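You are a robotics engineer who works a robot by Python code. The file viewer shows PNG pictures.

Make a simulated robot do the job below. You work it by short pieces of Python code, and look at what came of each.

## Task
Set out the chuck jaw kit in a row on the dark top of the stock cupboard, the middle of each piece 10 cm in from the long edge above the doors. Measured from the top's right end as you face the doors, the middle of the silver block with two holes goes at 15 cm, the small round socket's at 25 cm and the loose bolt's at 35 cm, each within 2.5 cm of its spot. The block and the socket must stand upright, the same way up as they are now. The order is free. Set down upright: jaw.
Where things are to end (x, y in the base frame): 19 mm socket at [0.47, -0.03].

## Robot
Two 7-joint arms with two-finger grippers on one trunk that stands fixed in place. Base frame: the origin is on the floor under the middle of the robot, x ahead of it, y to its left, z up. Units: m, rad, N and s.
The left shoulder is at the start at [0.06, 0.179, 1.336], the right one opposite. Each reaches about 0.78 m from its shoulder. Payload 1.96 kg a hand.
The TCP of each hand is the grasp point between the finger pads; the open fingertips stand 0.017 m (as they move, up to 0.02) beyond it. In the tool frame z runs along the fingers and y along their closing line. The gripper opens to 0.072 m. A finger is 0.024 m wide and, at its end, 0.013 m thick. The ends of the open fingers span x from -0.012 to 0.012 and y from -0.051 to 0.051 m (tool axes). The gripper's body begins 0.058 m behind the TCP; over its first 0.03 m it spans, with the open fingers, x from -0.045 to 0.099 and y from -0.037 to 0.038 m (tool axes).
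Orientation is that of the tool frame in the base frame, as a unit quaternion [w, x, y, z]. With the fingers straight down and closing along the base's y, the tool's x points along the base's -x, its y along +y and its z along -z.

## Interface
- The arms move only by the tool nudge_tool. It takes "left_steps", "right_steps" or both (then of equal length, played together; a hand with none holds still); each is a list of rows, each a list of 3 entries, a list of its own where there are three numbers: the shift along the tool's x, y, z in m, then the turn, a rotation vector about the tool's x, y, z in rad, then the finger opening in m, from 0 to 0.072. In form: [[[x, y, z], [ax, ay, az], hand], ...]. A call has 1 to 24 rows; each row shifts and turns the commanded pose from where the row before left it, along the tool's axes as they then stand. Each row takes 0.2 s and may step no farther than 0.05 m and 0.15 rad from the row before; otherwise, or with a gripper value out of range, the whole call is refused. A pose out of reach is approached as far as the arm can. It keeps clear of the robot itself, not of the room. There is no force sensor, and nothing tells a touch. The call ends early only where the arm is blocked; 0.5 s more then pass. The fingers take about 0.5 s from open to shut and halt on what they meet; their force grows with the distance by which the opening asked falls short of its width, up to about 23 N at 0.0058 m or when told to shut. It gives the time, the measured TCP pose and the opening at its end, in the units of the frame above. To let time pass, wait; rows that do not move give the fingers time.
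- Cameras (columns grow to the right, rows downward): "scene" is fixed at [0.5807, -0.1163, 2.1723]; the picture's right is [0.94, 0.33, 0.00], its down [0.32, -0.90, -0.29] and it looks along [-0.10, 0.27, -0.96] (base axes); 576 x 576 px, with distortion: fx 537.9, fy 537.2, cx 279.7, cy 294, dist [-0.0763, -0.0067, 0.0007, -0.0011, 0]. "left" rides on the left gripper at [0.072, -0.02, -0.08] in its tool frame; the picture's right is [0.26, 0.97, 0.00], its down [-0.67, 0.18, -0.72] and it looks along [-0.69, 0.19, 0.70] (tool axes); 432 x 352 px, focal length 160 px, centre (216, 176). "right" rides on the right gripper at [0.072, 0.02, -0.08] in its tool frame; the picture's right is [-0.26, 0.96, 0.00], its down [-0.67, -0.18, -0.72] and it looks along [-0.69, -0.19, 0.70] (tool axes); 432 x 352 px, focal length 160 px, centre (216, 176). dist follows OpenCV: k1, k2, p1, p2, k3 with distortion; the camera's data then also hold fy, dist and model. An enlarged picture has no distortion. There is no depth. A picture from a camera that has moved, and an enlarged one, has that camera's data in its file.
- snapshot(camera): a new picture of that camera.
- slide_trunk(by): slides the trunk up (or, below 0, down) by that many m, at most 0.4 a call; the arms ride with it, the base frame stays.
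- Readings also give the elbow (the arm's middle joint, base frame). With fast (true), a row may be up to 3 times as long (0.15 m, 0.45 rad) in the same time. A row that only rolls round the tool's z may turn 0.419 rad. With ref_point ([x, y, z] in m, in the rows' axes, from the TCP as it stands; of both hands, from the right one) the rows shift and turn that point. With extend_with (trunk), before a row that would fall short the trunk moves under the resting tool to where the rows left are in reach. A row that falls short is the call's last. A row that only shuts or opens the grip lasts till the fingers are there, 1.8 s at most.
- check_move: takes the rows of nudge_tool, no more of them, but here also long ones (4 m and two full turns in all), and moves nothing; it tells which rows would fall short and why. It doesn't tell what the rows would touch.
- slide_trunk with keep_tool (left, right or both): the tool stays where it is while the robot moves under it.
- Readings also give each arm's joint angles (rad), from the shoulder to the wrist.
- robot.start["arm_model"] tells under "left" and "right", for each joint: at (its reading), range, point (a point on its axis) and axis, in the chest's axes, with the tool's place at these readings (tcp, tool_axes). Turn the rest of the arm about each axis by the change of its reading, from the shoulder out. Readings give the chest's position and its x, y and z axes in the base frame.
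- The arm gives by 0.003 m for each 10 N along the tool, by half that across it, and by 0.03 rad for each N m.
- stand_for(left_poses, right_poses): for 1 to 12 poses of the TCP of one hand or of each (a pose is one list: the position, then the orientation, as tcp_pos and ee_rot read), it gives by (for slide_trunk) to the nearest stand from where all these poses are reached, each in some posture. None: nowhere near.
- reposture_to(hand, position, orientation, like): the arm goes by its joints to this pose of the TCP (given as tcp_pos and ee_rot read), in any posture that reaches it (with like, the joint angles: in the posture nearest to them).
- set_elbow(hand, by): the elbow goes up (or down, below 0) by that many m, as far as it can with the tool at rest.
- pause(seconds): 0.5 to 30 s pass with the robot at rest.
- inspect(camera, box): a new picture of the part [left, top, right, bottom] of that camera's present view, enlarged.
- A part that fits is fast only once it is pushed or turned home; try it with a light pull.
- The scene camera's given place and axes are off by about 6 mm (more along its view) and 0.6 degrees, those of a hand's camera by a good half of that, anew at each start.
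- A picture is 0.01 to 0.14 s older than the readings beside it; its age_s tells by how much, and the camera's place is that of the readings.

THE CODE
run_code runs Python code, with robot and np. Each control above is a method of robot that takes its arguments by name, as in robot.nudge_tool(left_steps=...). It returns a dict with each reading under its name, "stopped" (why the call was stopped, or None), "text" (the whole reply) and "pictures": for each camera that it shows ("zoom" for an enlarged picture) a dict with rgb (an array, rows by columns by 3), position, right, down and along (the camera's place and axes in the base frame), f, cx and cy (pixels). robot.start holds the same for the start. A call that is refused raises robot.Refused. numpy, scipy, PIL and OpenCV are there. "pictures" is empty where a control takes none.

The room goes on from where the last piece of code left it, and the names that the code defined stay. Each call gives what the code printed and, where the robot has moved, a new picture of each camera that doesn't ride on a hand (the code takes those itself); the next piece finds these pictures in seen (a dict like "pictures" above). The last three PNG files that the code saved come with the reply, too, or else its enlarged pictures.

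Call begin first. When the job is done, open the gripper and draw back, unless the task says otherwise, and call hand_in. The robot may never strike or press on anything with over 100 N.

Request:
begin()

```text
The code runs in /workdir/runs/start0.
t: 0.0
left_tcp_pos: [0.2483, 0.4712, 1.2587]
left_ee_rot: [-0.001, 0.0, 1.0, 0.0]
left_opening: 0.0719
left_joint angles: [0.955, 0.136, -0.049, 2.046, 0.007, 0.96, -1.007]
left_elbow: [0.0977, 0.2375, 1.6012]
right_tcp_pos: [0.3384, -0.0389, 1.216]
right_ee_rot: [-0.001, 0.0, 1.0, -0.001]
right_opening: 0.0721
right_joint angles: [-0.59, 0.105, -0.129, 2.243, 0.019, 0.794, 0.449]
right_elbow: [0.1131, -0.1453, 1.5995]
trunk travel left (down, up): [-0.881, 0.109]
chest position: [0.0012, 0.0009, 1.3354]
chest axes: [[1.0, 0.0, -0.0008], [0.0, 1.0, -0.0011], [0.0008, 0.0011, 1.0]]
at 0 s; pictures: scene
```

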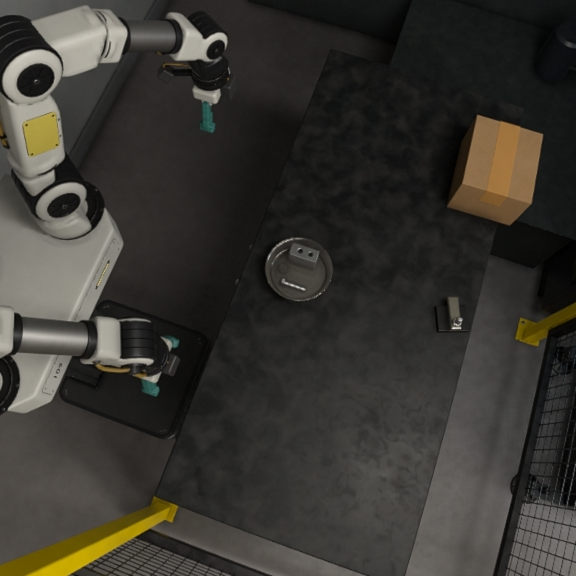

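```python
import json
print({k:v for k,v in robot.start.items() if k not in('pictures',)})
p=robot.start['pictures']['scene']
print({k:v for k,v in p.items() if k!='rgb'})
from PIL import Image
r=robot.inspect(camera='scene',box=[250,220,350,320]); 
z=r['pictures']['zoom']; print({k:v for k,v in z.items() if k!='rgb'}, z['rgb'].shape)
Image.fromarray(z['rgb']).save('a.png')
r=robot.inspect(camera='scene',box=[400,270,500,370]); Image.fromarray(r['pictures']['zoom']['rgb']).save('b.png')
r=robot.snapshot(camera='right'); Image.fromarray(r['pictures']['right']['rgb']).save('c.png')
```

```text
{'stopped': None, 'text': 't: 0.0\nleft_tcp_pos: [0.2483, 0.4712, 1.2587]\nleft_ee_rot: [-0.001, 0.0, 1.0, 0.0]\nleft_opening: 0.0719\nleft_joint angles: [0.955, 0.136, -0.049, 2.046, 0.007, 0.96, -1.007]\nleft_elbow: [0.0977, 0.2375, 1.6012]\nright_tcp_pos: [0.3384, -0.0389, 1.216]\nright_ee_rot: [-0.001, 0.0, 1.0, -0.001]\nright_opening: 0.0721\nright_joint angles: [-0.59, 0.105, -0.129, 2.243, 0.019, 0.794, 0.449]\nright_elbow: [0.1131, -0.1453, 1.5995]\ntrunk travel left (down, up): [-0.881, 0.109]\nchest position: [0.0012, 0.0009, 1.3354]\nchest axes: [[1.0, 0.0, -0.0008], [0.0, 1.0, -0.0011], [0.0008, 0.0011, 1.0]]', 't': 0.0, 'left_tcp_pos': [0.2483, 0.4712, 1.2587], 'left_ee_rot': [-0.001, 0.0, 1.0, 0.0], 'left_opening': 0.0719, 'left_joint angles': [0.955, 0.136, -0.049, 2.046, 0.007, 0.96, -1.007], 'left_elbow': [0.0977, 0.2375, 1.6012], 'right_tcp_pos': [0.3384, -0.0389, 1.216], 'right_ee_rot': [-0.001, 0.0, 1.0, -0.001], 'right_opening': 0.0721, 'right_joint angles': [-0.59, 0.105, -0.129, 2.243, 0.019, 0.794, 0.449], 'right_elbow': [0.1131, -0.1453, 1.5995], 'trunk travel left (down, up)': [-0.881, 0.109], 'chest position': [0.0012, 0.0009, 1.3354], 'chest axes': [[1.0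, 0.0, -0.0008], [0.0, 1.0, -0.0011], [0.0008, 0.0011, 1.0]], 'arm_model': {'left': {'at': [0.95539, 0.13561, -0.048, 2.045, 0.00785, 0.96011, -1.00758], 'range': [[-2.25147, 2.25147], [-0.31416, 2.70526], [-2.56563, 2.56563], [0.03491, 2.56563], [-2.86234, 2.86234], [-2.00713, 0.95993], [-3.00197, 3.00197]], 'point': [[0.059, 0.1772, -0.0994], [0.0589, 0.1771, 0.0006], [0.0652, 0.186, 0.0809], [0.0982, 0.2355, 0.2635], [0.1528, 0.3216, 0.2346], [0.2461, 0.4693, 0.1129], [0.2462, 0.4694, 0.0429]], 'axis': [[-0.0008, -0.0011, 1.0], [-0.8165, 0.5773, -0.0001], [-0.0773, -0.1094, -0.991], [-0.8431, 0.5378, 0.0064], [-0.4382, -0.6938, 0.5716], [-0.8455, 0.534, -0.0001], [-0.0013, -0.0019, 1.0]], 'slides': [False, False, False, False, False, False, False], 'tcp': [0.2464, 0.4697, -0.0751], 'tool_axes': [[-1.0, 0.0, -0.0013], [0.0, 1.0, 0.0019], [0.0013, 0.0019, -1.0]]}, 'right': {'at': [-0.58975, 0.10559, -0.12863, 2.24275, 0.0199, 0.79447, 0.4482], 'range': [[-2.25147, 2.25147], [-0.31416, 2.70526], [-2.56563, 2.56563], [0.03491, 2.56563], [-2.86234, 2.86234], [-2.00713, 0.95993], [-3.00197, 3.00197]], 'point': [[0.059, -0.1799, -0.0998], [0.0589, -0.18, 0.0002], [0.0659, -0.1753, 0.0808], [0.1131, -0.1492, 0.2651], [0.1991, -0.107, 0.2197], [0.336, -0.041, 0.0707], [0.3361, -0.0409, 0.0007]], 'axis': [[0.0008, 0.0011, -1.0], [-0.5562, 0.8311, 0.0004], [0.0867, 0.0575, 0.9946], [-0.4456, 0.8952, -0.0129], [0.6434, 0.3101, -0.6999], [-0.4331, 0.9014, 0.0013], [0.0004, 0.0016, -1.0]], 'slides': [False, False, False, False, False, False, False], 'tcp': [0.3361, -0.0407, -0.1173], 'tool_axes': [[-1.0, 0.0003, -0.0004], [0.0003, 1.0, 0.0016], [0.0004, 0.0016, -1.0]]}}}
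{'position': array([ 0.5807, -0.1163,  2.1723]), 'right': array([0.9429, 0.3331, 0.    ]), 'down': array([ 0.3192, -0.9034, -0.2862]), 'along': array([-0.0953,  0.2699, -0.9582]), 'f': 537.9, 'cx': 279.7, 'cy': 294.0, 'fy': 537.2, 'dist': array([-0.0763, -0.0067,  0.0007, -0.0011,  0.    ]), 'model': 'radial', 'age_s': 0.047}
{'position': array([ 0.5807, -0.1163,  2.1723]), 'right': array([0.9429, 0.3331, 0.    ]), 'down': array([ 0.3192, -0.9034, -0.2862]), 'along': array([-0.0953,  0.2699, -0.9582]), 'f': 3084.6, 'cx': 170.9, 'cy': 426.2, 'age_s': 0.047} (576, 576, 3)
at 0 s; pictures: a.png, b.png, c.png
```

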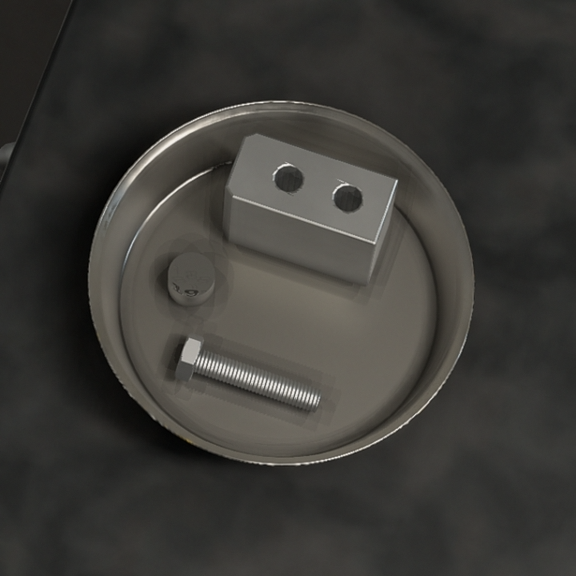

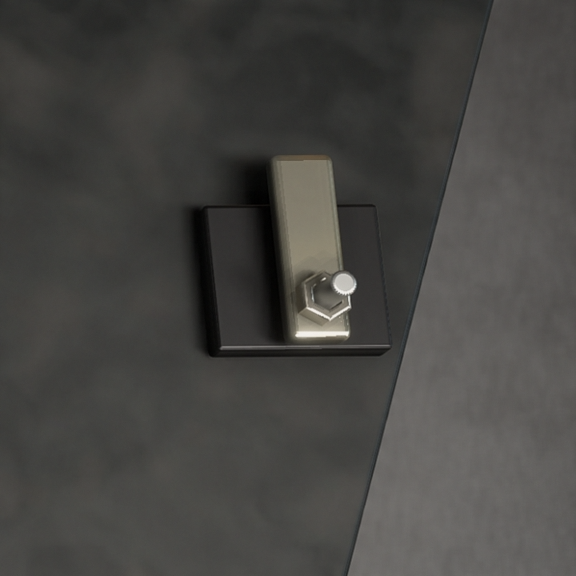

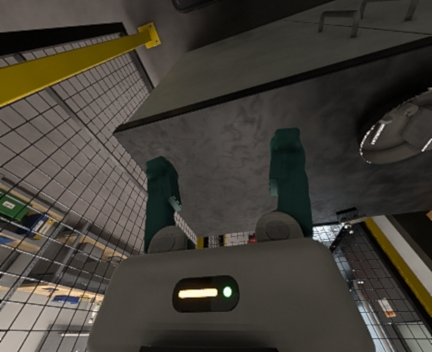

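```python
import cv2
from scipy.spatial.transform import Rotation as R
def ray(p,u,v):
    if 'dist' in p and p.get('dist') is not None:
        K=np.array([[p['f'],0,p['cx']],[0,p.get('fy',p['f']),p['cy']],[0,0,1]])
        x,y=cv2.undistortPoints(np.array([[[u,v]]],float),K,np.array(p['dist'])).ravel()
    else:
        x=(u-p['cx'])/p['f']; y=(v-p['cy'])/p.get('fy',p['f'])
    d=np.array(p['right'])*x+np.array(p['down'])*y+np.array(p['along'])
    return np.array(p['position'],float),d/np.linalg.norm(d)
def onz(p,u,v,z):
    o,d=ray(p,u,v); return o+d*(z-o[2])/d[2]
def tri(*obs):
    A=np.zeros((3,3));b=np.zeros(3);rs=[]
    for p,u,v in obs:
        o,d=ray(p,u,v);M=np.eye(3)-np.outer(d,d);A+=M;b+=M@o;rs.append((o,M))
    X=np.linalg.solve(A,b)
    return X,[float(np.linalg.norm(M@(X-o))) for o,M in rs]
def proj(p,X):
    d=np.array(X)-p['position'];x=d@p['right']/(d@p['along']);y=d@p['down']/(d@p['along'])
    if 'dist' in p and p.get('dist') is not None:
        k1,k2,p1,p2,k3=p['dist'];r2=x*x+y*y;s=1+k1*r2+k2*r2*r2+k3*r2**3
        x,y=x*s+2*p1*x*y+p2*(r2+2*x*x),y*s+p1*(r2+2*y*y)+2*p2*x*y
    return np.array([x*p['f']+p['cx'],y*p.get('fy',p['f'])+p['cy']])
def zoom(cam,box,name=None):
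    z=robot.inspect(camera=cam,box=box)['pictures']['zoom']
    if name: Image.fromarray(z['rgb']).save(name)
    return z
def snap(cam,name=None,s=2):
    z=robot.snapshot(camera=cam)['pictures'][cam]
    if name:
        im=Image.fromarray(z['rgb']); im.resize((im.width*s,im.height*s),Image.LANCZOS).save(name)
    return z
np.set_printoptions(precision=4,suppress=True)
S0=robot.start['pictures']['scene']
L0=snap('left','a.png'); R0=snap('right','b.png')
print({k:v for k,v in R0.items() if k!='rgb'})
zR=zoom('right',[332,75,432,175],'c.png')
print(zR['rgb'].shape,{k:v for k,v in zR.items() if k!='rgb'})
```

```text
{'position': array([ 0.2659, -0.0192,  1.2968]), 'right': array([ 0.2618,  0.9651, -0.0013]), 'down': array([ 0.6757, -0.1824,  0.7143]), 'along': array([ 0.6891, -0.1878, -0.6999]), 'f': 159.9, 'cx': 216.0, 'cy': 176.0, 'age_s': 0.029}
(352, 432, 3) {'position': array([ 0.2659, -0.0192,  1.2968]), 'right': array([ 0.2618,  0.9651, -0.0013]), 'down': array([ 0.6757, -0.1824,  0.7143]), 'along': array([ 0.6891, -0.1878, -0.6999]), 'f': 562.7, 'cx': -328.3, 'cy': 355.5, 'age_s': 0.029}
at 0 s; pictures: a.png, b.png, c.png
```

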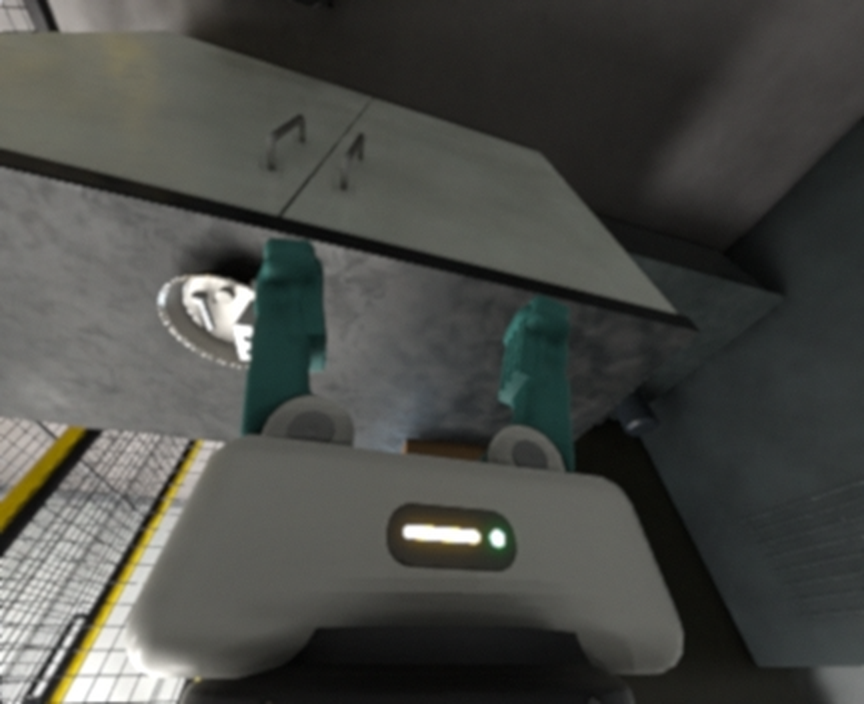

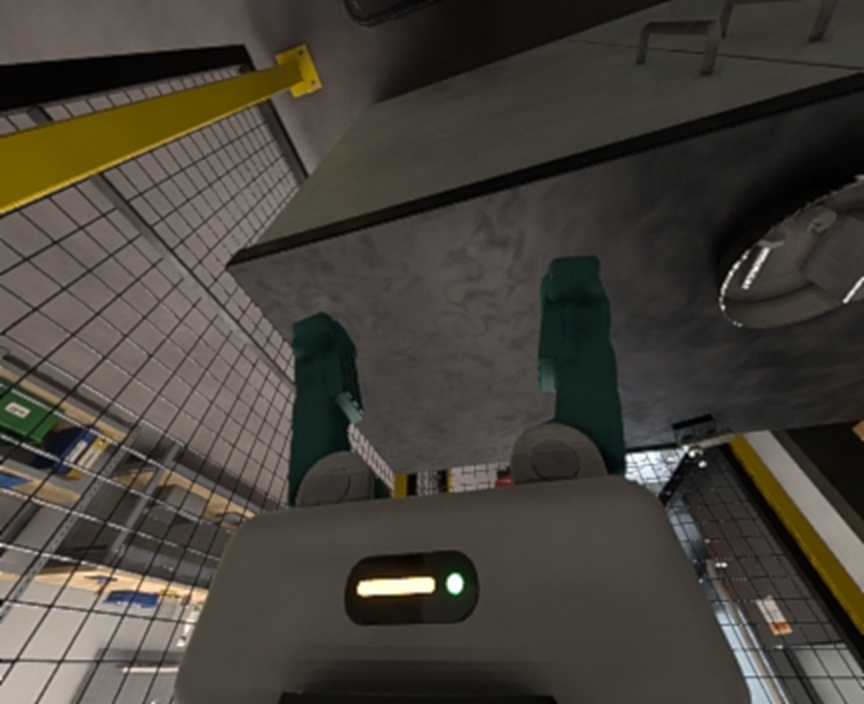

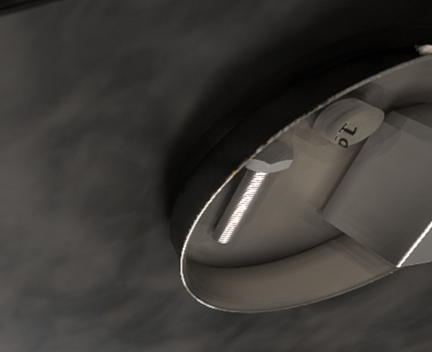

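```python
zc1=zoom('scene',[125,460,205,540],'a.png')
zc2=zoom('right',[90,110,150,160],'b.png')
zc3=zoom('scene',[295,20,375,100],'c.png')
```

```text
at 0 s; pictures: a.png, b.png, c.png
```

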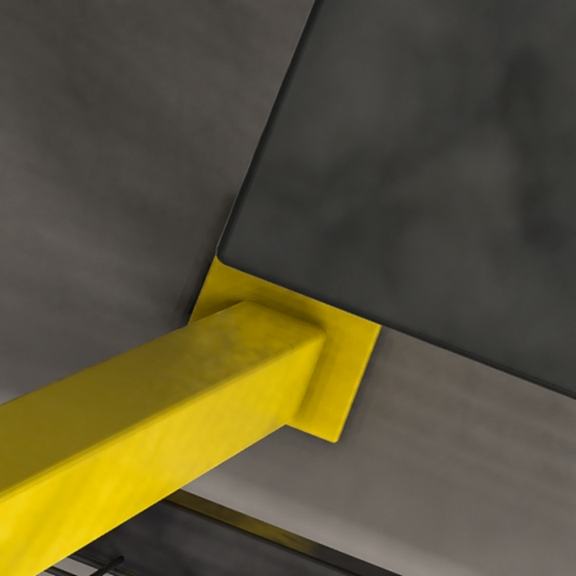

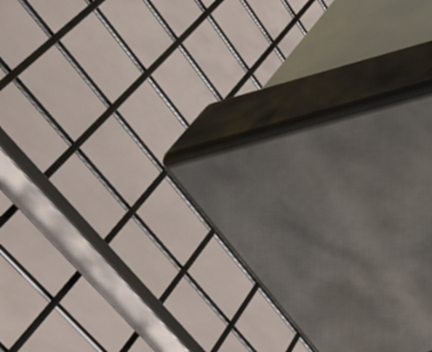

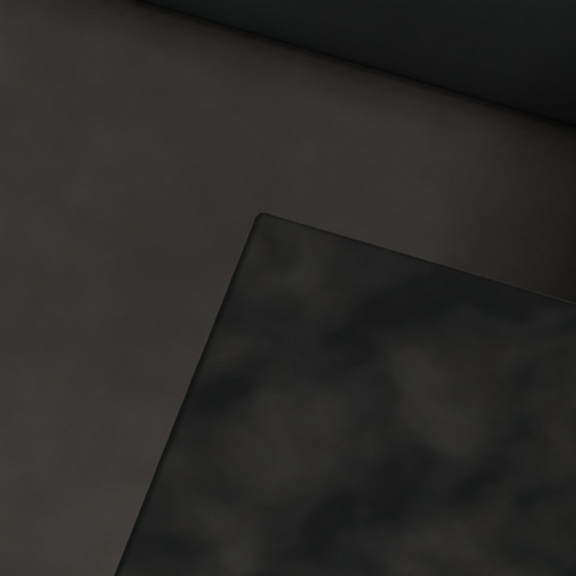

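```python
print(tri((zc1,216,259),(zc2,164,164)))
print(tri((zc3,258,213),(L0,698/2,329/2)))
zS=zoom('scene',[250,220,350,320])
print('socket',tri((zS,191,273),(zR,349,121)))
print('bolt tip',tri((zS,319,400),(zR,223,240)))
print('bolt head',tri((zS,188,358),(zR,268,160)))
print('jaw corner',tri((zS,376,243),(zR,398,266)))
for z in (0.95,0.98,1.0,1.02):
    print(z,onz(zc1,216,259,z),onz(zc3,258,213,z),onz(zc2,164,164,z),onz(L0,349,164.5,z))
```

```text
(array([ 0.3725, -0.2795,  1.0015]), [0.00881809373109178, 0.008818093731091792])
(array([0.3675, 0.9035, 0.9996]), [0.0056202314840185195, 0.005620231484018403])
socket (array([0.4563, 0.2636, 1.0315]), [0.0038106438155405963, 0.003810643815540359])
bolt tip (array([0.5187, 0.2326, 1.0306]), [0.0019822808888737675, 0.001982280888873774])
bolt head (array([0.4661, 0.23  , 1.036 ]), [0.0023024641843862772, 0.002302464184386146])
jaw corner (array([0.5218, 0.2867, 1.0694]), [0.00241237680544626, 0.002412376805446506])
0.95 [ 0.356  -0.2926  0.95  ] [0.3556 0.9538 0.95  ] [ 0.3981 -0.3166  0.95  ] [0.3956 0.9595 0.95  ]
0.98 [ 0.3615 -0.2882  0.98  ] [0.3611 0.9275 0.98  ] [ 0.3867 -0.2909  0.98  ] [0.3786 0.9205 0.98  ]
1.0 [ 0.3652 -0.2854  1.    ] [0.3648 0.91   1.    ] [ 0.3791 -0.2738  1.    ] [0.3674 0.8944 1.    ]
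1.02 [ 0.3688 -0.2825  1.02  ] [0.3685 0.8925 1.02  ] [ 0.3714 -0.2566  1.02  ] [0.3561 0.8684 1.02  ]
at 0 s; pictures: 011_zoom.png
```

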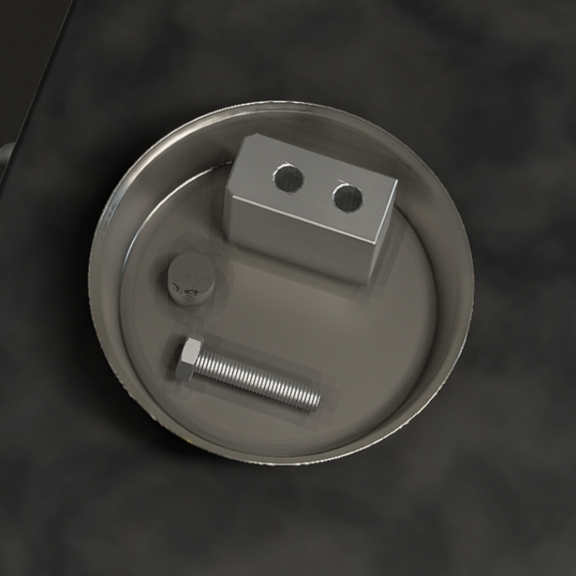

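```python
state={k:v for k,v in robot.start.items() if k not in ('pictures','arm_model','text')}
grip={'left':0.072,'right':0.072}
def upd(r):
    for k,v in r.items():
        if k not in('pictures','text'): state[k]=v
    if r.get('stopped'): print('STOPPED',r['stopped'])
    return r
def pose(h):
    q=state[h+'_ee_rot']; return np.array(state[h+'_tcp_pos'],float),R.from_quat([q[1],q[2],q[3],q[0]])
DOWN=R.from_matrix(np.array([[-1,0,0],[0,1,0],[0,0,-1.]]))
def down(yaw=0,pitch=0,roll=0):
    # yaw about base z (deg); pitch about tool y; roll about tool x
    return R.from_euler('z',yaw,degrees=True)*DOWN*R.from_euler('y',pitch,degrees=True)*R.from_euler('x',roll,degrees=True)
def rows_to(p0,R0,p1,R1,g,step=0.03,astep=0.12):
    p1=np.array(p1,float);rv=(R0.inv()*R1).as_rotvec()
    n=max(1,int(np.ceil(np.linalg.norm(p1-p0)/step)),int(np.ceil(np.linalg.norm(rv)/astep)))
    rows=[];Rc=R0
    for i in range(n):
        rows.append([Rc.inv().apply((p1-p0)/n).tolist(),(rv/n).tolist(),float(g)])
        Rc=Rc*R.from_rotvec(rv/n)
    return rows
def move(h,p1,R1=None,step=0.03,astep=0.12,verbose=True,**kw):
    p0,R0=pose(h)
    if R1 is None: R1=R0
    rows=rows_to(p0,R0,p1,R1,grip[h],step,astep)
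    for i in range(0,len(rows),24):
        r=upd(robot.nudge_tool(**{h+'_steps':rows[i:i+24]},**kw))
        if r.get('stopped'): print(r['text']);break
    p,Rr=pose(h)
    if verbose: print(h,'at',p,'err mm',np.round((p-np.array(p1))*1000,1),'rot err',np.round(np.degrees((Rr*R1.inv()).as_rotvec()),1),'open',state[h+'_opening'],'t',state['t'])
    return r
def check(h,p1,R1):
    p0,R0=pose(h)
    rows=rows_to(p0,R0,p1,R1,grip[h],0.05,0.15)
    return robot.check_move(**{h+'_steps':rows[:24]})['text']
def setgrip(h,g,n=1):
    grip[h]=g
    r=upd(robot.nudge_tool(**{h+'_steps':[[[0,0,0],[0,0,0],float(g)]]*n}))
    print(h,'opening',state[h+'_opening'])
    return r
print(check('right',[0.42,0.24,1.17],down()))
r=move('right',[0.42,0.24,1.17],down())
print(r['text'])
R1=snap('right','a.png')
```

```text
right hand would fall short: row 5, 6 (row 5: joint 6 at its end (1 is at the shoulder); short by 0.033 m and 0.0 rad; another posture of the arm reaches the last pose; with extend_with the robot looks for a place from which the rows are in reach)
right at [0.3938 0.1579 1.1867] err mm [-26.2 -82.1  16.7] rot err [0.2 0.1 0. ] open 0.0721 t 2.9
t: 2.9
left_tcp_pos: [0.2498, 0.4718, 1.2579]
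left_ee_rot: [-0.001, 0.0, 1.0, -0.001]
left_opening: 0.0719
left_joint angles: [0.955, 0.134, -0.047, 2.046, 0.007, 0.962, -1.005]
left_elbow: [0.0977, 0.2375, 1.6012]
right_tcp_pos: [0.3938, 0.1579, 1.1867]
right_ee_rot: [-0.001, 0.0, 1.0, 0.002]
right_opening: 0.0721
right_joint angles: [-0.798, 0.668, -0.017, 1.51, 0.017, 0.96, 0.775]
right_elbow: [0.1927, -0.041, 1.5242]
right hand out of reach, approached as far as the arm can: row 8 (row 8: joint 6 at its end (1 is at the shoulder); short by 0.029 m and 0.0 rad)
right joints allow a turn about the tool's z of: [2.269, -3.84]
trunk travel left (down, up): [-0.881, 0.109]
chest position: [0.0019, 0.0025, 1.3355]
chest axes: [[1.0, 0.0, -0.0011], [0.0, 1.0, -0.0016], [0.0011, 0.0016, 1.0]]
at 3 s; pictures: scene, a.png
```

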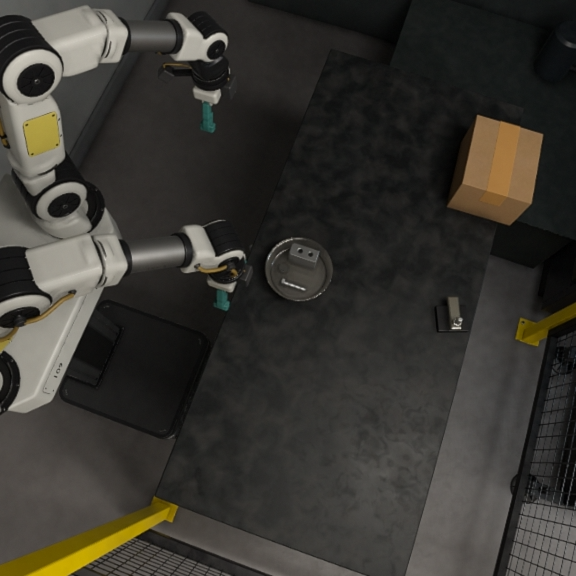

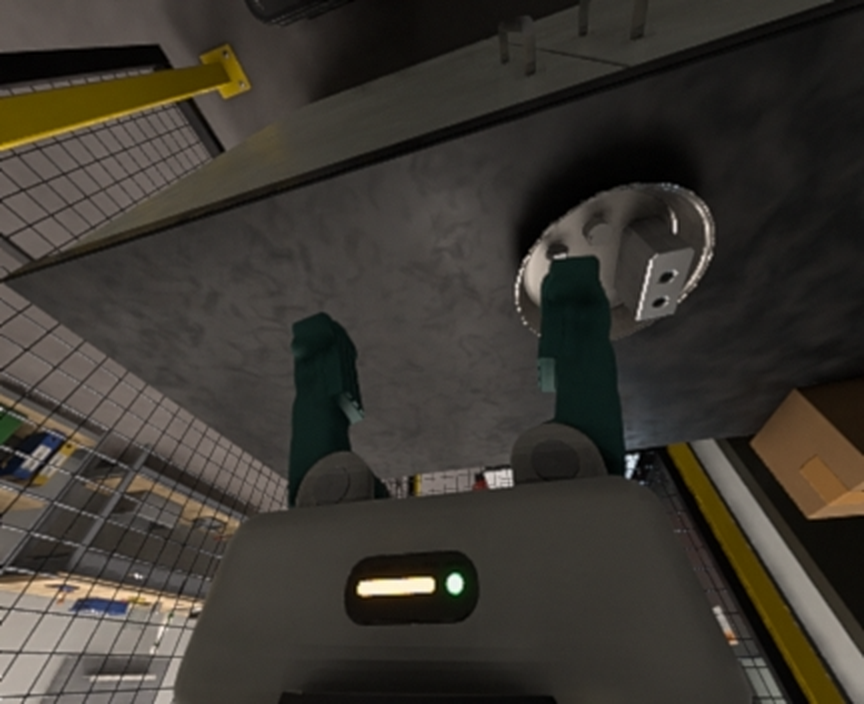

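```python
zA=zoom('right',[270,85,370,167],'a.png')
r=move('right',[0.40,0.15,1.10],down(yaw=45))
R2=snap('right','b.png')
c=proj(R2,[0.49,0.27,1.03]);print(c)
zB=zoom('right',[int(c[0]-65),int(c[1]-53),int(c[0]+65),int(c[1]+53)],'c.png')
```

```text
right at [0.4032 0.1483 1.1007] err mm [ 3.2 -1.7  0.7] rot err [-0.1 -0.4  0. ] open 0.0721 t 4.6
[256.212 201.039]
at 5 s; pictures: scene, a.png, b.png, c.png
```

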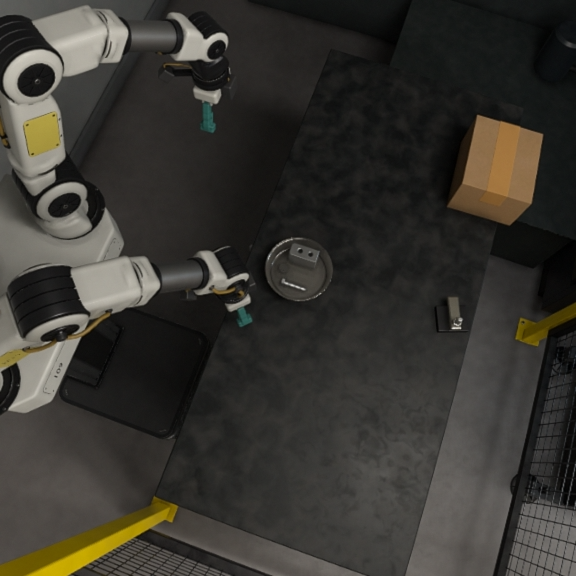

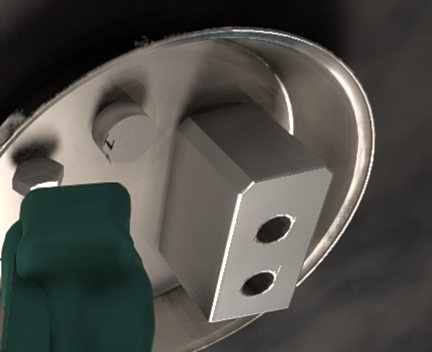

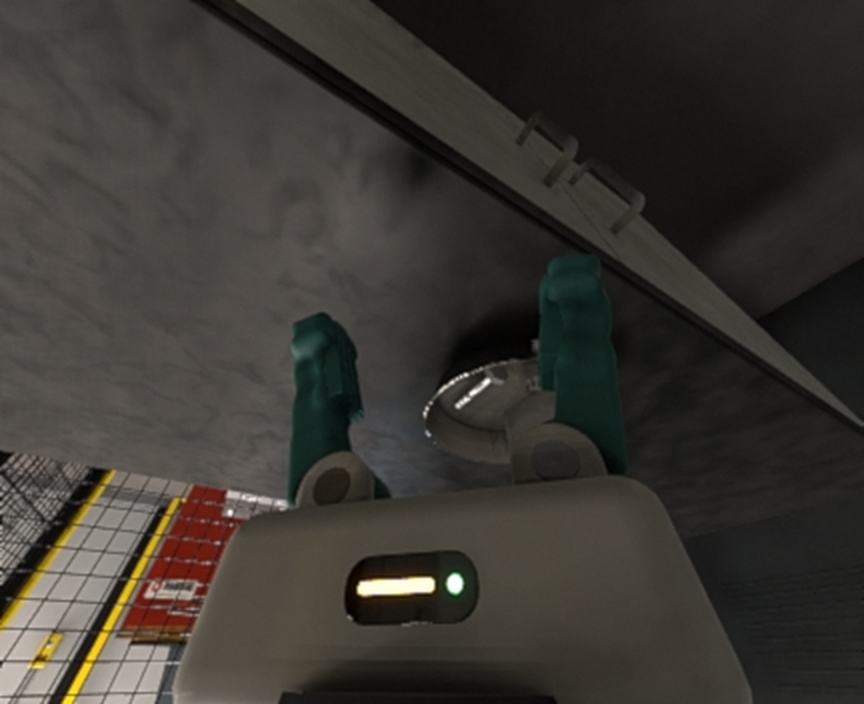

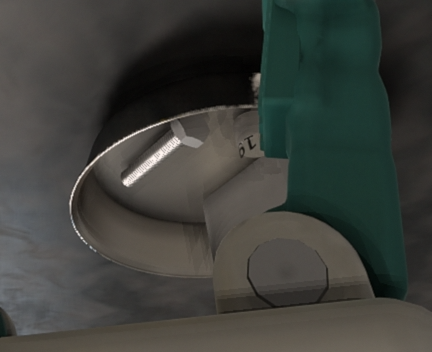

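```python
CAM={'right':np.array([0.072,0.02,-0.08]),'left':np.array([0.072,-0.02,-0.08])}
def zoomat(cam,X,half=50,name=None,p=None):
    if p is None: p=snap(cam)
    c=proj(p,X);H,W=p['rgb'].shape[:2];hh=half*H/W
    u=np.clip(c[0],half,W-half);v=np.clip(c[1],hh,H-hh)
    return zoom(cam,[int(u-half),int(v-hh),int(u+half),int(v+hh)],name)
Rt=down(yaw=45,pitch=-25)
print(check('right',[0.465,0.215,1.15],Rt))
r=move('right',[0.465,0.215,1.15],Rt)
R3=snap('right','a.png')
zC=zoomat('right',[0.49,0.27,1.03],75,'b.png',R3)
```

```text
every row is in reach
right at [0.4625 0.2153 1.1506] err mm [-2.5  0.3  0.6] rot err [-0.   0.5 -0. ] open 0.0721 t 6.0
at 6 s; pictures: scene, a.png, b.png
```

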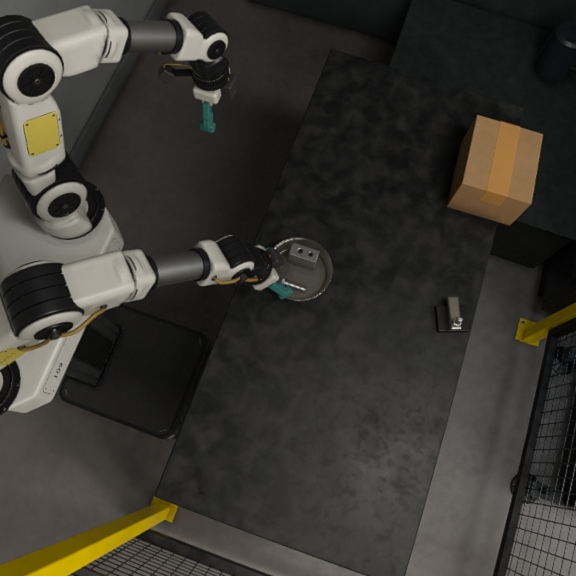

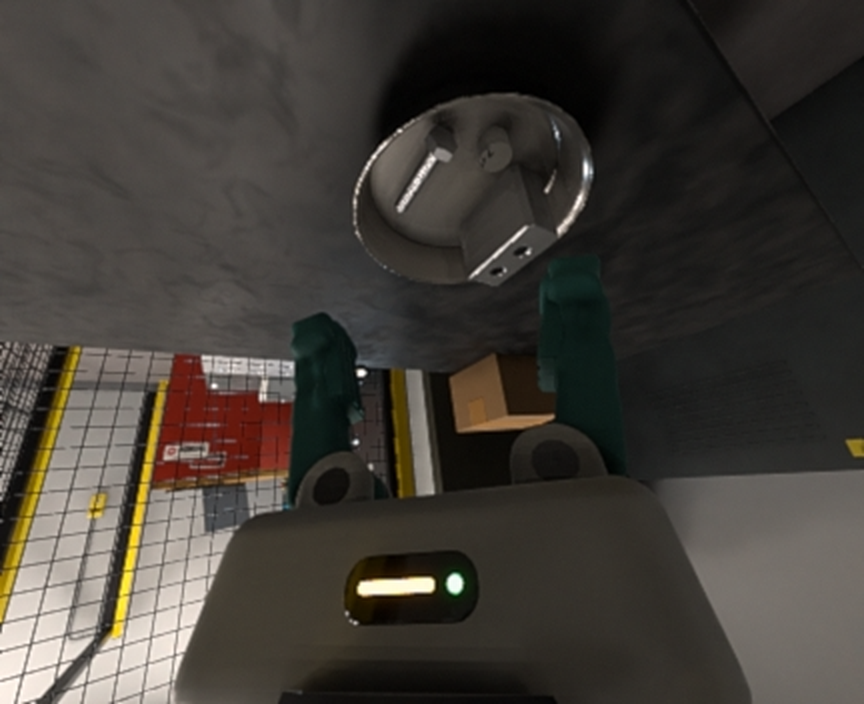

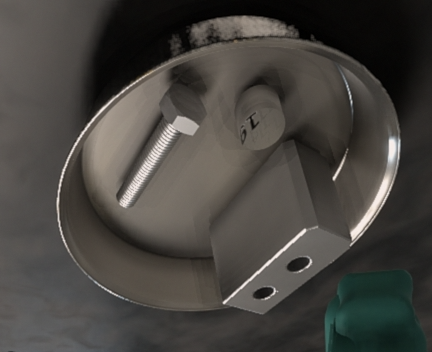

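```python
def big(z,name,s=2):
    im=Image.fromarray(z['rgb']); im.resize((im.width*s,im.height*s),Image.LANCZOS).save(name)
zC1=zoom('right',[192,48,264,107]); big(zC1,'a.png')
zC2=zoom('right',[216,80,296,145]); big(zC2,'b.png')
zC3=zoom('right',[170,32,304,145]); big(zC3,'c.png')
```

```text
at 6 s; pictures: a.png, b.png, c.png
```

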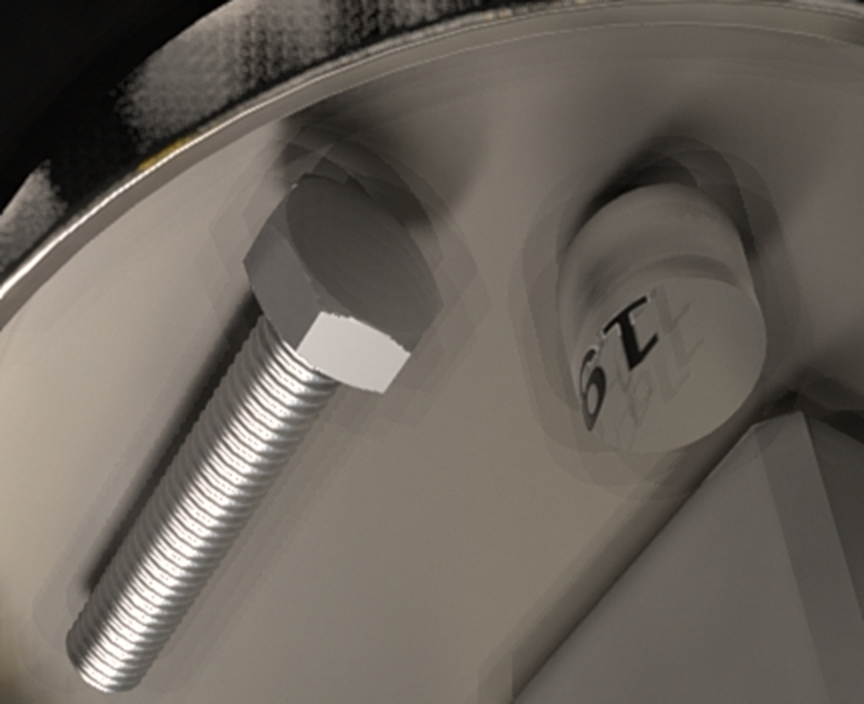

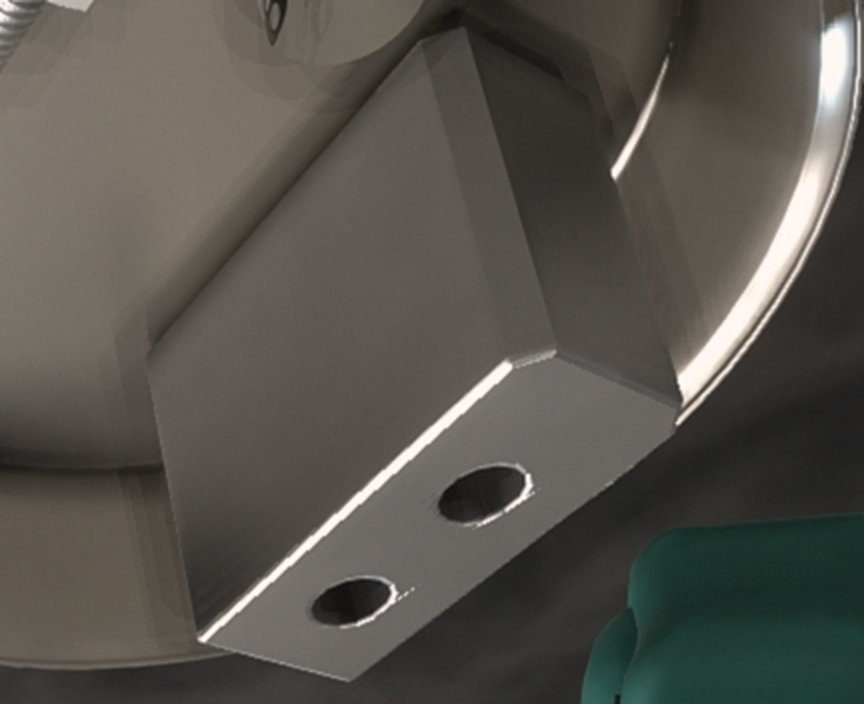

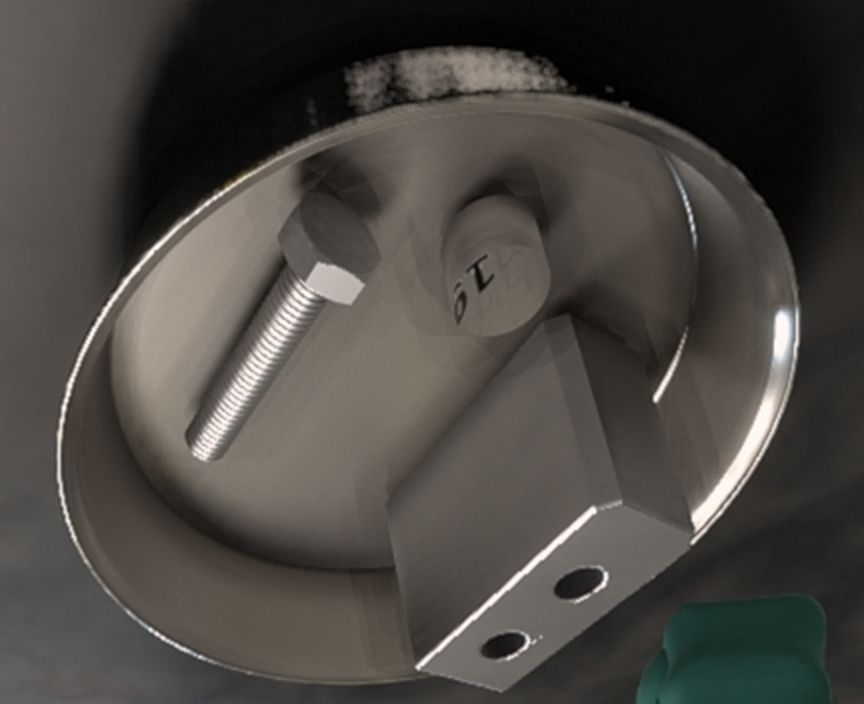

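```python
Rt=down(yaw=95,pitch=-25,roll=0)
print(check('right',[0.50,0.22,1.13],Rt))
Rt2=down(yaw=95,pitch=-20)*R.from_euler('x',0,degrees=True)
Rt3=R.from_euler('y',-20,degrees=True)*Rt2
print(check('right',[0.51,0.22,1.13],Rt3))
```

```text
every row is in reach
every row is in reach
at 6 s; pictures: scene
```

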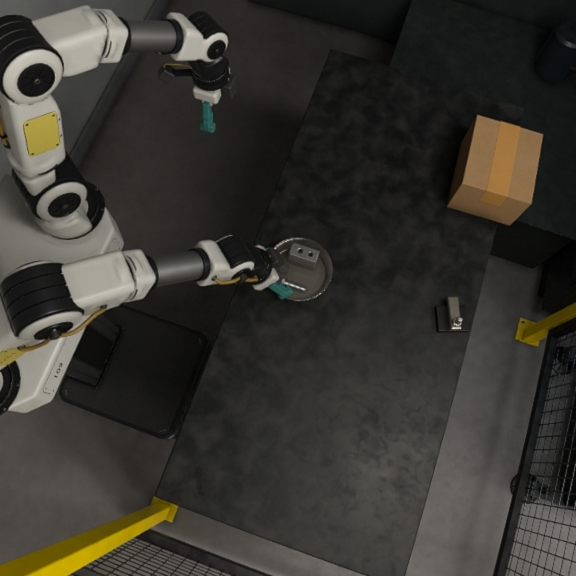

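```python
r=move('right',[0.51,0.23,1.14],down(yaw=100,pitch=-25))
R4=snap('right')
zD=zoomat('right',[0.49,0.27,1.035],72,None,R4); big(zD,'a.png')
zD1=zoomat('right',[0.48,0.245,1.03],40,None,R4); big(zD1,'b.png')
zD2=zoomat('right',[0.495,0.30,1.05],36,None,R4); big(zD2,'c.png')
```

```text
right at [0.5109 0.23   1.1412] err mm [0.9 0.  1.2] rot err [ 0.5 -1.2 -0.5] open 0.0721 t 8.5
at 8 s; pictures: scene, a.png, b.png, c.png
```

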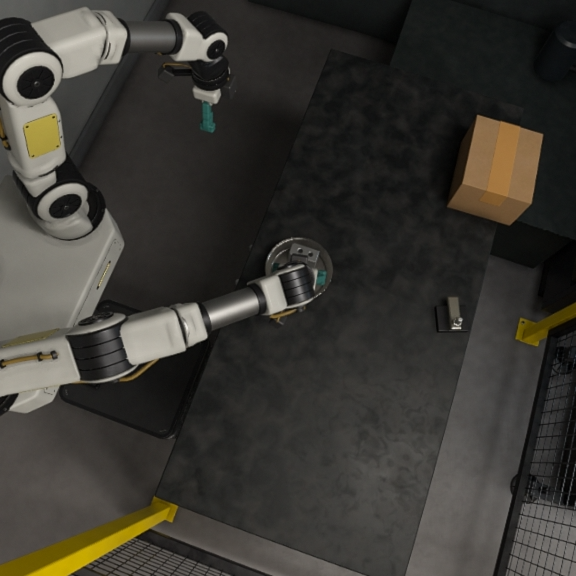

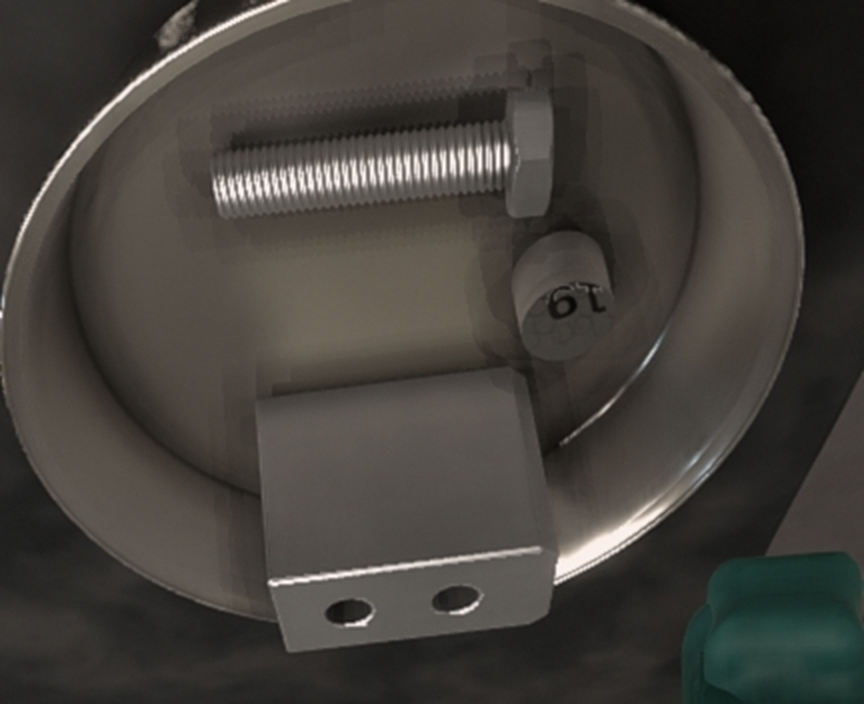

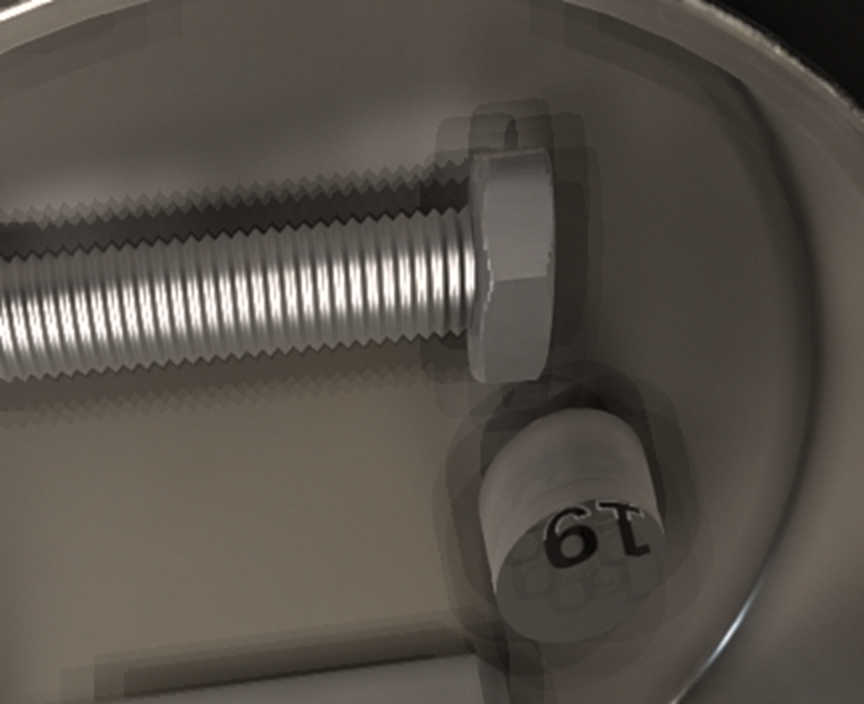

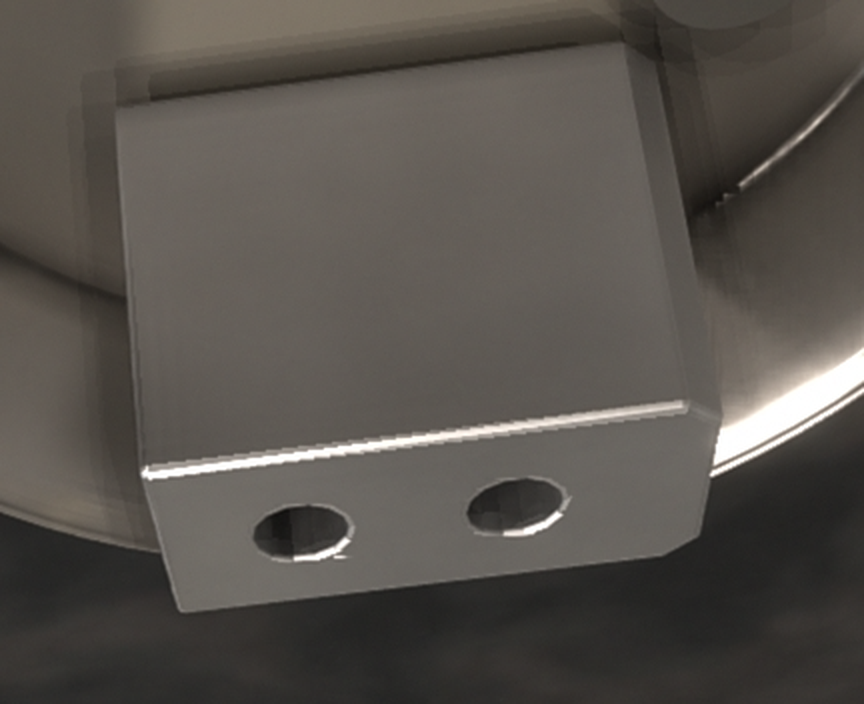

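```python
from scipy.optimize import least_squares
def camof(p):
    if abs(p['position'][2]-2.1723)<0.01: return 'scene'
    return p.get('cam','right')
L0['cam']='left'
def corr(p,e):
    M=np.array([p['right'],p['down'],p['along']]).T
    q=dict(p);M2=M@R.from_rotvec(e[3:6]).as_matrix()
    q['position']=np.array(p['position'])+M@e[:3];q['right'],q['down'],q['along']=M2.T
    return q
obs={
'J1':[(zS,376,243),(zR,398,266),(zA,211,320),(zC2,100,320.5),(zD2,72,237)],
'J2':[(zS,398,179),(zA,289,307),(zC2,174.5,340.5),(zD2,90.5,306)],
'J3':[(zS,233,196),(zA,241,194),(zC2,255.5,182),(zD2,344,202)],
'H1':[(zS,288,177),(zA,274,228),(zC2,242.5,247),(zD2,259,253.5)],
'H2':[(zS,347,197),(zA,258,283),(zC2,177,301),(zD2,151.5,266.5)],
'B1':[(zS,367,285),(zA,160,249),(zC2,74,179),(zD2,58.5,53.5)],
'B3':[(zC2,210,21),(zD2,312,21),(zA,178,126)],
'ST':[(zS,190,273),(zA,129,138),(zC1,336,182.5),(zD1,290,285.5),(zR,349,121)],
'BT':[(zS,318,401),(zC1,50,331),(zD,108,93)],
'BH':[(zC1,162,156),(zD1,273.5,137.5)],
'C1':[(zc1,216,259),(zc2,164,164),(R1,1.5,138.5)],
'C2':[(zc3,258,213),(L0,349,164.5),(R2,432,214)],
}
def BA(obs,pr=True):
    names=list(obs);X0=np.array([tri(*obs[n])[0] for n in names])
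    cams=['scene','right','left']
    sig=np.array([.006,.006,.01,.0105,.0105,.0105]+[.0035]*3+[.006]*3+[.0035]*3+[.006]*3)
    def res(x):
        E={c:x[6*i:6*i+6] for i,c in enumerate(cams)};out=[x[:18]/sig]
        for i,n in enumerate(names):
            X=x[18+3*i:21+3*i]
            for p,u,v in obs[n]:
                q=corr(p,E[camof(p)]);d=np.linalg.norm(X-q['position'])
                s=np.hypot(1.0,p['f']*(0.0005/d+(0 if camof(p)=='scene' else 0.002)))
                out.append((proj(q,X)-[u,v])/s)
        return np.concatenate(out)
    s=least_squares(res,np.r_[np.zeros(18),X0.ravel()],loss='soft_l1')
    E={c:s.x[6*i:6*i+6] for i,c in enumerate(cams)};P={n:s.x[18+3*i:21+3*i] for i,n in enumerate(names)}
    if pr:
        print(E,s.cost)
        for n in names: print(n,P[n],np.round(np.array(tri(*[(corr(p,E[camof(p)]),u,v) for p,u,v in obs[n]])[1])*1000,1))
    return E,P
E,P=BA(obs)
def C(p): return corr(p,E[camof(p)])
```

```text
{'scene': array([-0.0019, -0.012 ,  0.0102, -0.0103,  0.0129,  0.0057]), 'right': array([-0.0048, -0.0021, -0.0023,  0.0011,  0.0006,  0.007 ]), 'left': array([ 0.0019, -0.0085, -0.0022,  0.0144,  0.0104, -0.0055])} 37.4603027754737
J1 [0.5322 0.2959 1.0591] [0.1 0.9 0.7 0.7 0.3]
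J2 [0.5322 0.3233 1.0595] [0.4 0.8 0.6 0.2]
J3 [0.4745 0.2961 1.0588] [0.4 0.5 0.5 0.4]
H1 [0.4921 0.3101 1.0594] [0.2 0.2 0.4 0.4]
H2 [0.5161 0.3096 1.0597] [0.1 0.3 0.5 0.2]
B1 [0.5322 0.2961 1.009 ] [0.3 0.6 0.3 0.4]
B3 [0.4736 0.2957 1.0098] [0.7 0.3 0.4]
ST [0.4658 0.2732 1.0215] [0.5 0.8 0.5 1.5 2.5]
BT [0.5293 0.2422 1.0141] [0.5 0.7 0.2]
BH [0.4737 0.2365 1.0264] [0.3 0.3]
C1 [ 0.3737 -0.2772  0.996 ] [0.7 3.1 2.6]
C2 [0.371  0.9859 0.9056] [14.5 14.1 15.6]
at 8 s; pictures: none, as the robot has not moved
```

```python
obs['C2']=obs['C2'][:2]
E,P=BA(obs)
# rim circle fit from several views
rim=[(zS,[(89,290),(474,290),(280,101),(285,465),(140,160),(420,162),(140,404),(420,410)]),
     (zC3,[(28.5,230),(400,155),(250,47),(150,72),(165,339),(75,313),(370,243),(350,78)]),
     (zD,[(402,125),(1,170),(100,298),(50,62),(350,250),(350,35)])]
def rres(x):
    out=[]
    for p,pts in rim:
        for u,v in pts:
            X=onz(C(p),u,v,x[2]);out.append(np.hypot(*(X[:2]-x[:2]))-x[3])
    return out
s=least_squares(rres,[0.5,0.28,1.03,0.075]);print('rim',s.x,np.round(s.fun*1000,1))
flo=[(zS,[(120,290),(160,200),(438,300),(400,210),(290,447)]),(zC3,[(55,190),(100,262),(180,285),(348,125),(335,180)]),(zD,[(36,130),(350,95),(300,207),(100,235)])]
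rim_=rim;rim=flo
s2=least_squares(rres,[0.5,0.28,1.01,0.065]);print('floor',s2.x,np.round(s2.fun*1000,1));rim=rim_
for uv in [(290,204),(240,275),(333,270),(280,321)]: print(onz(C(zD1),*uv,P['ST'][2]))
```

```text
{'scene': array([ 0.0022, -0.0024,  0.003 , -0.0026,  0.0091, -0.0019]), 'right': array([-0.004 , -0.0016, -0.0018,  0.0029,  0.0007,  0.0048]), 'left': array([ 0.0018,  0.0007, -0.0014, -0.0008,  0.005 ,  0.001 ])} 11.54406649773551
J1 [0.5317 0.2961 1.0591] [0.1 0.5 0.7 0.5 0.4]
J2 [0.5315 0.3237 1.0597] [0.1 0.7 0.7 0.2]
J3 [0.4738 0.2958 1.0594] [0.2 0.6 0.4 0.3]
H1 [0.4914 0.31   1.0599] [0.1 0.2 0.4 0.2]
H2 [0.5155 0.3098 1.06  ] [0.1 0.3 0.4 0.1]
B1 [0.5316 0.2964 1.0092] [0.2 0.5 0.4 0.4]
B3 [0.4732 0.2958 1.0102] [0.6 0.2 0.5]
ST [0.4652 0.273  1.0224] [0.5 1.1 0.9 1.4 2.9]
BT [0.529  0.2423 1.0146] [0.2 0.4 0.2]
BH [0.4734 0.2366 1.027 ] [0.1 0.1]
C1 [ 0.3765 -0.2815  0.9917] [0.5 2.3 2.4]
C2 [0.3758 0.9249 0.9846] [0.7 0.7]
rim [0.4999 0.2772 1.0378 0.0745] [-0.7  1.4 -0.1  0.6 -1.4 -0.2 -0.4  1.   0.9  0.   0.4  0.5 -2.3 -0.3
 -0.4 -1.2  0.2  0.6 -0.7 -0.2  4.3 -1.9]
floor [0.5002 0.2783 1.008  0.063 ] [-0.3  0.3  1.1  0.1 -2.5  1.7 -0.8 -0.4 -0.1 -1.8  0.7  0.8  0.9  0.1]
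[0.4674 0.254  1.0224]
[0.4763 0.2693 1.0224]
[0.4558 0.2713 1.0224]
[0.466  0.2834 1.0224]
at 8 s; pictures: none, as the robot has not moved
```

```python
r=move('right',[0.46,0.05,1.16],down(yaw=30,pitch=-15))
r=move('right',[0.46,-0.05,1.12],down(yaw=0,pitch=-10))
R5=snap('right','a.png')
z5=zoomat('right',[0.47,-0.05,0.995],70,None,R5)
r=move('right',[0.46,-0.13,1.12],down(yaw=0,pitch=-10))
R6=snap('right')
z6=zoomat('right',[0.47,-0.05,0.995],70,None,R6)
r=move('right',[0.41,-0.19,1.12],down(yaw=-45,pitch=-10))
R7=snap('right','b.png')
z7=zoomat('right',[0.376,-0.28,0.995],40,'c.png',R7)
```

```text
right at [0.4651 0.0486 1.16  ] err mm [ 5.1 -1.4  0. ] rot err [-0.3  1.   0.2] open 0.0721 t 11.2
right at [ 0.4589 -0.0494  1.12  ] err mm [-1.1  0.6  0. ] rot err [ 0.  -0.1  0. ] open 0.0721 t 12.7
right at [ 0.4602 -0.1301  1.1224] err mm [ 0.2 -0.1  2.4] rot err [-0.  -0.1  0.1] open 0.0721 t 13.9
right at [ 0.4094 -0.1894  1.1173] err mm [-0.6  0.6 -2.7] rot err [ 0.2 -0.  -0.2] open 0.0721 t 15.8
at 16 s; pictures: scene, a.png, b.png, c.png
```

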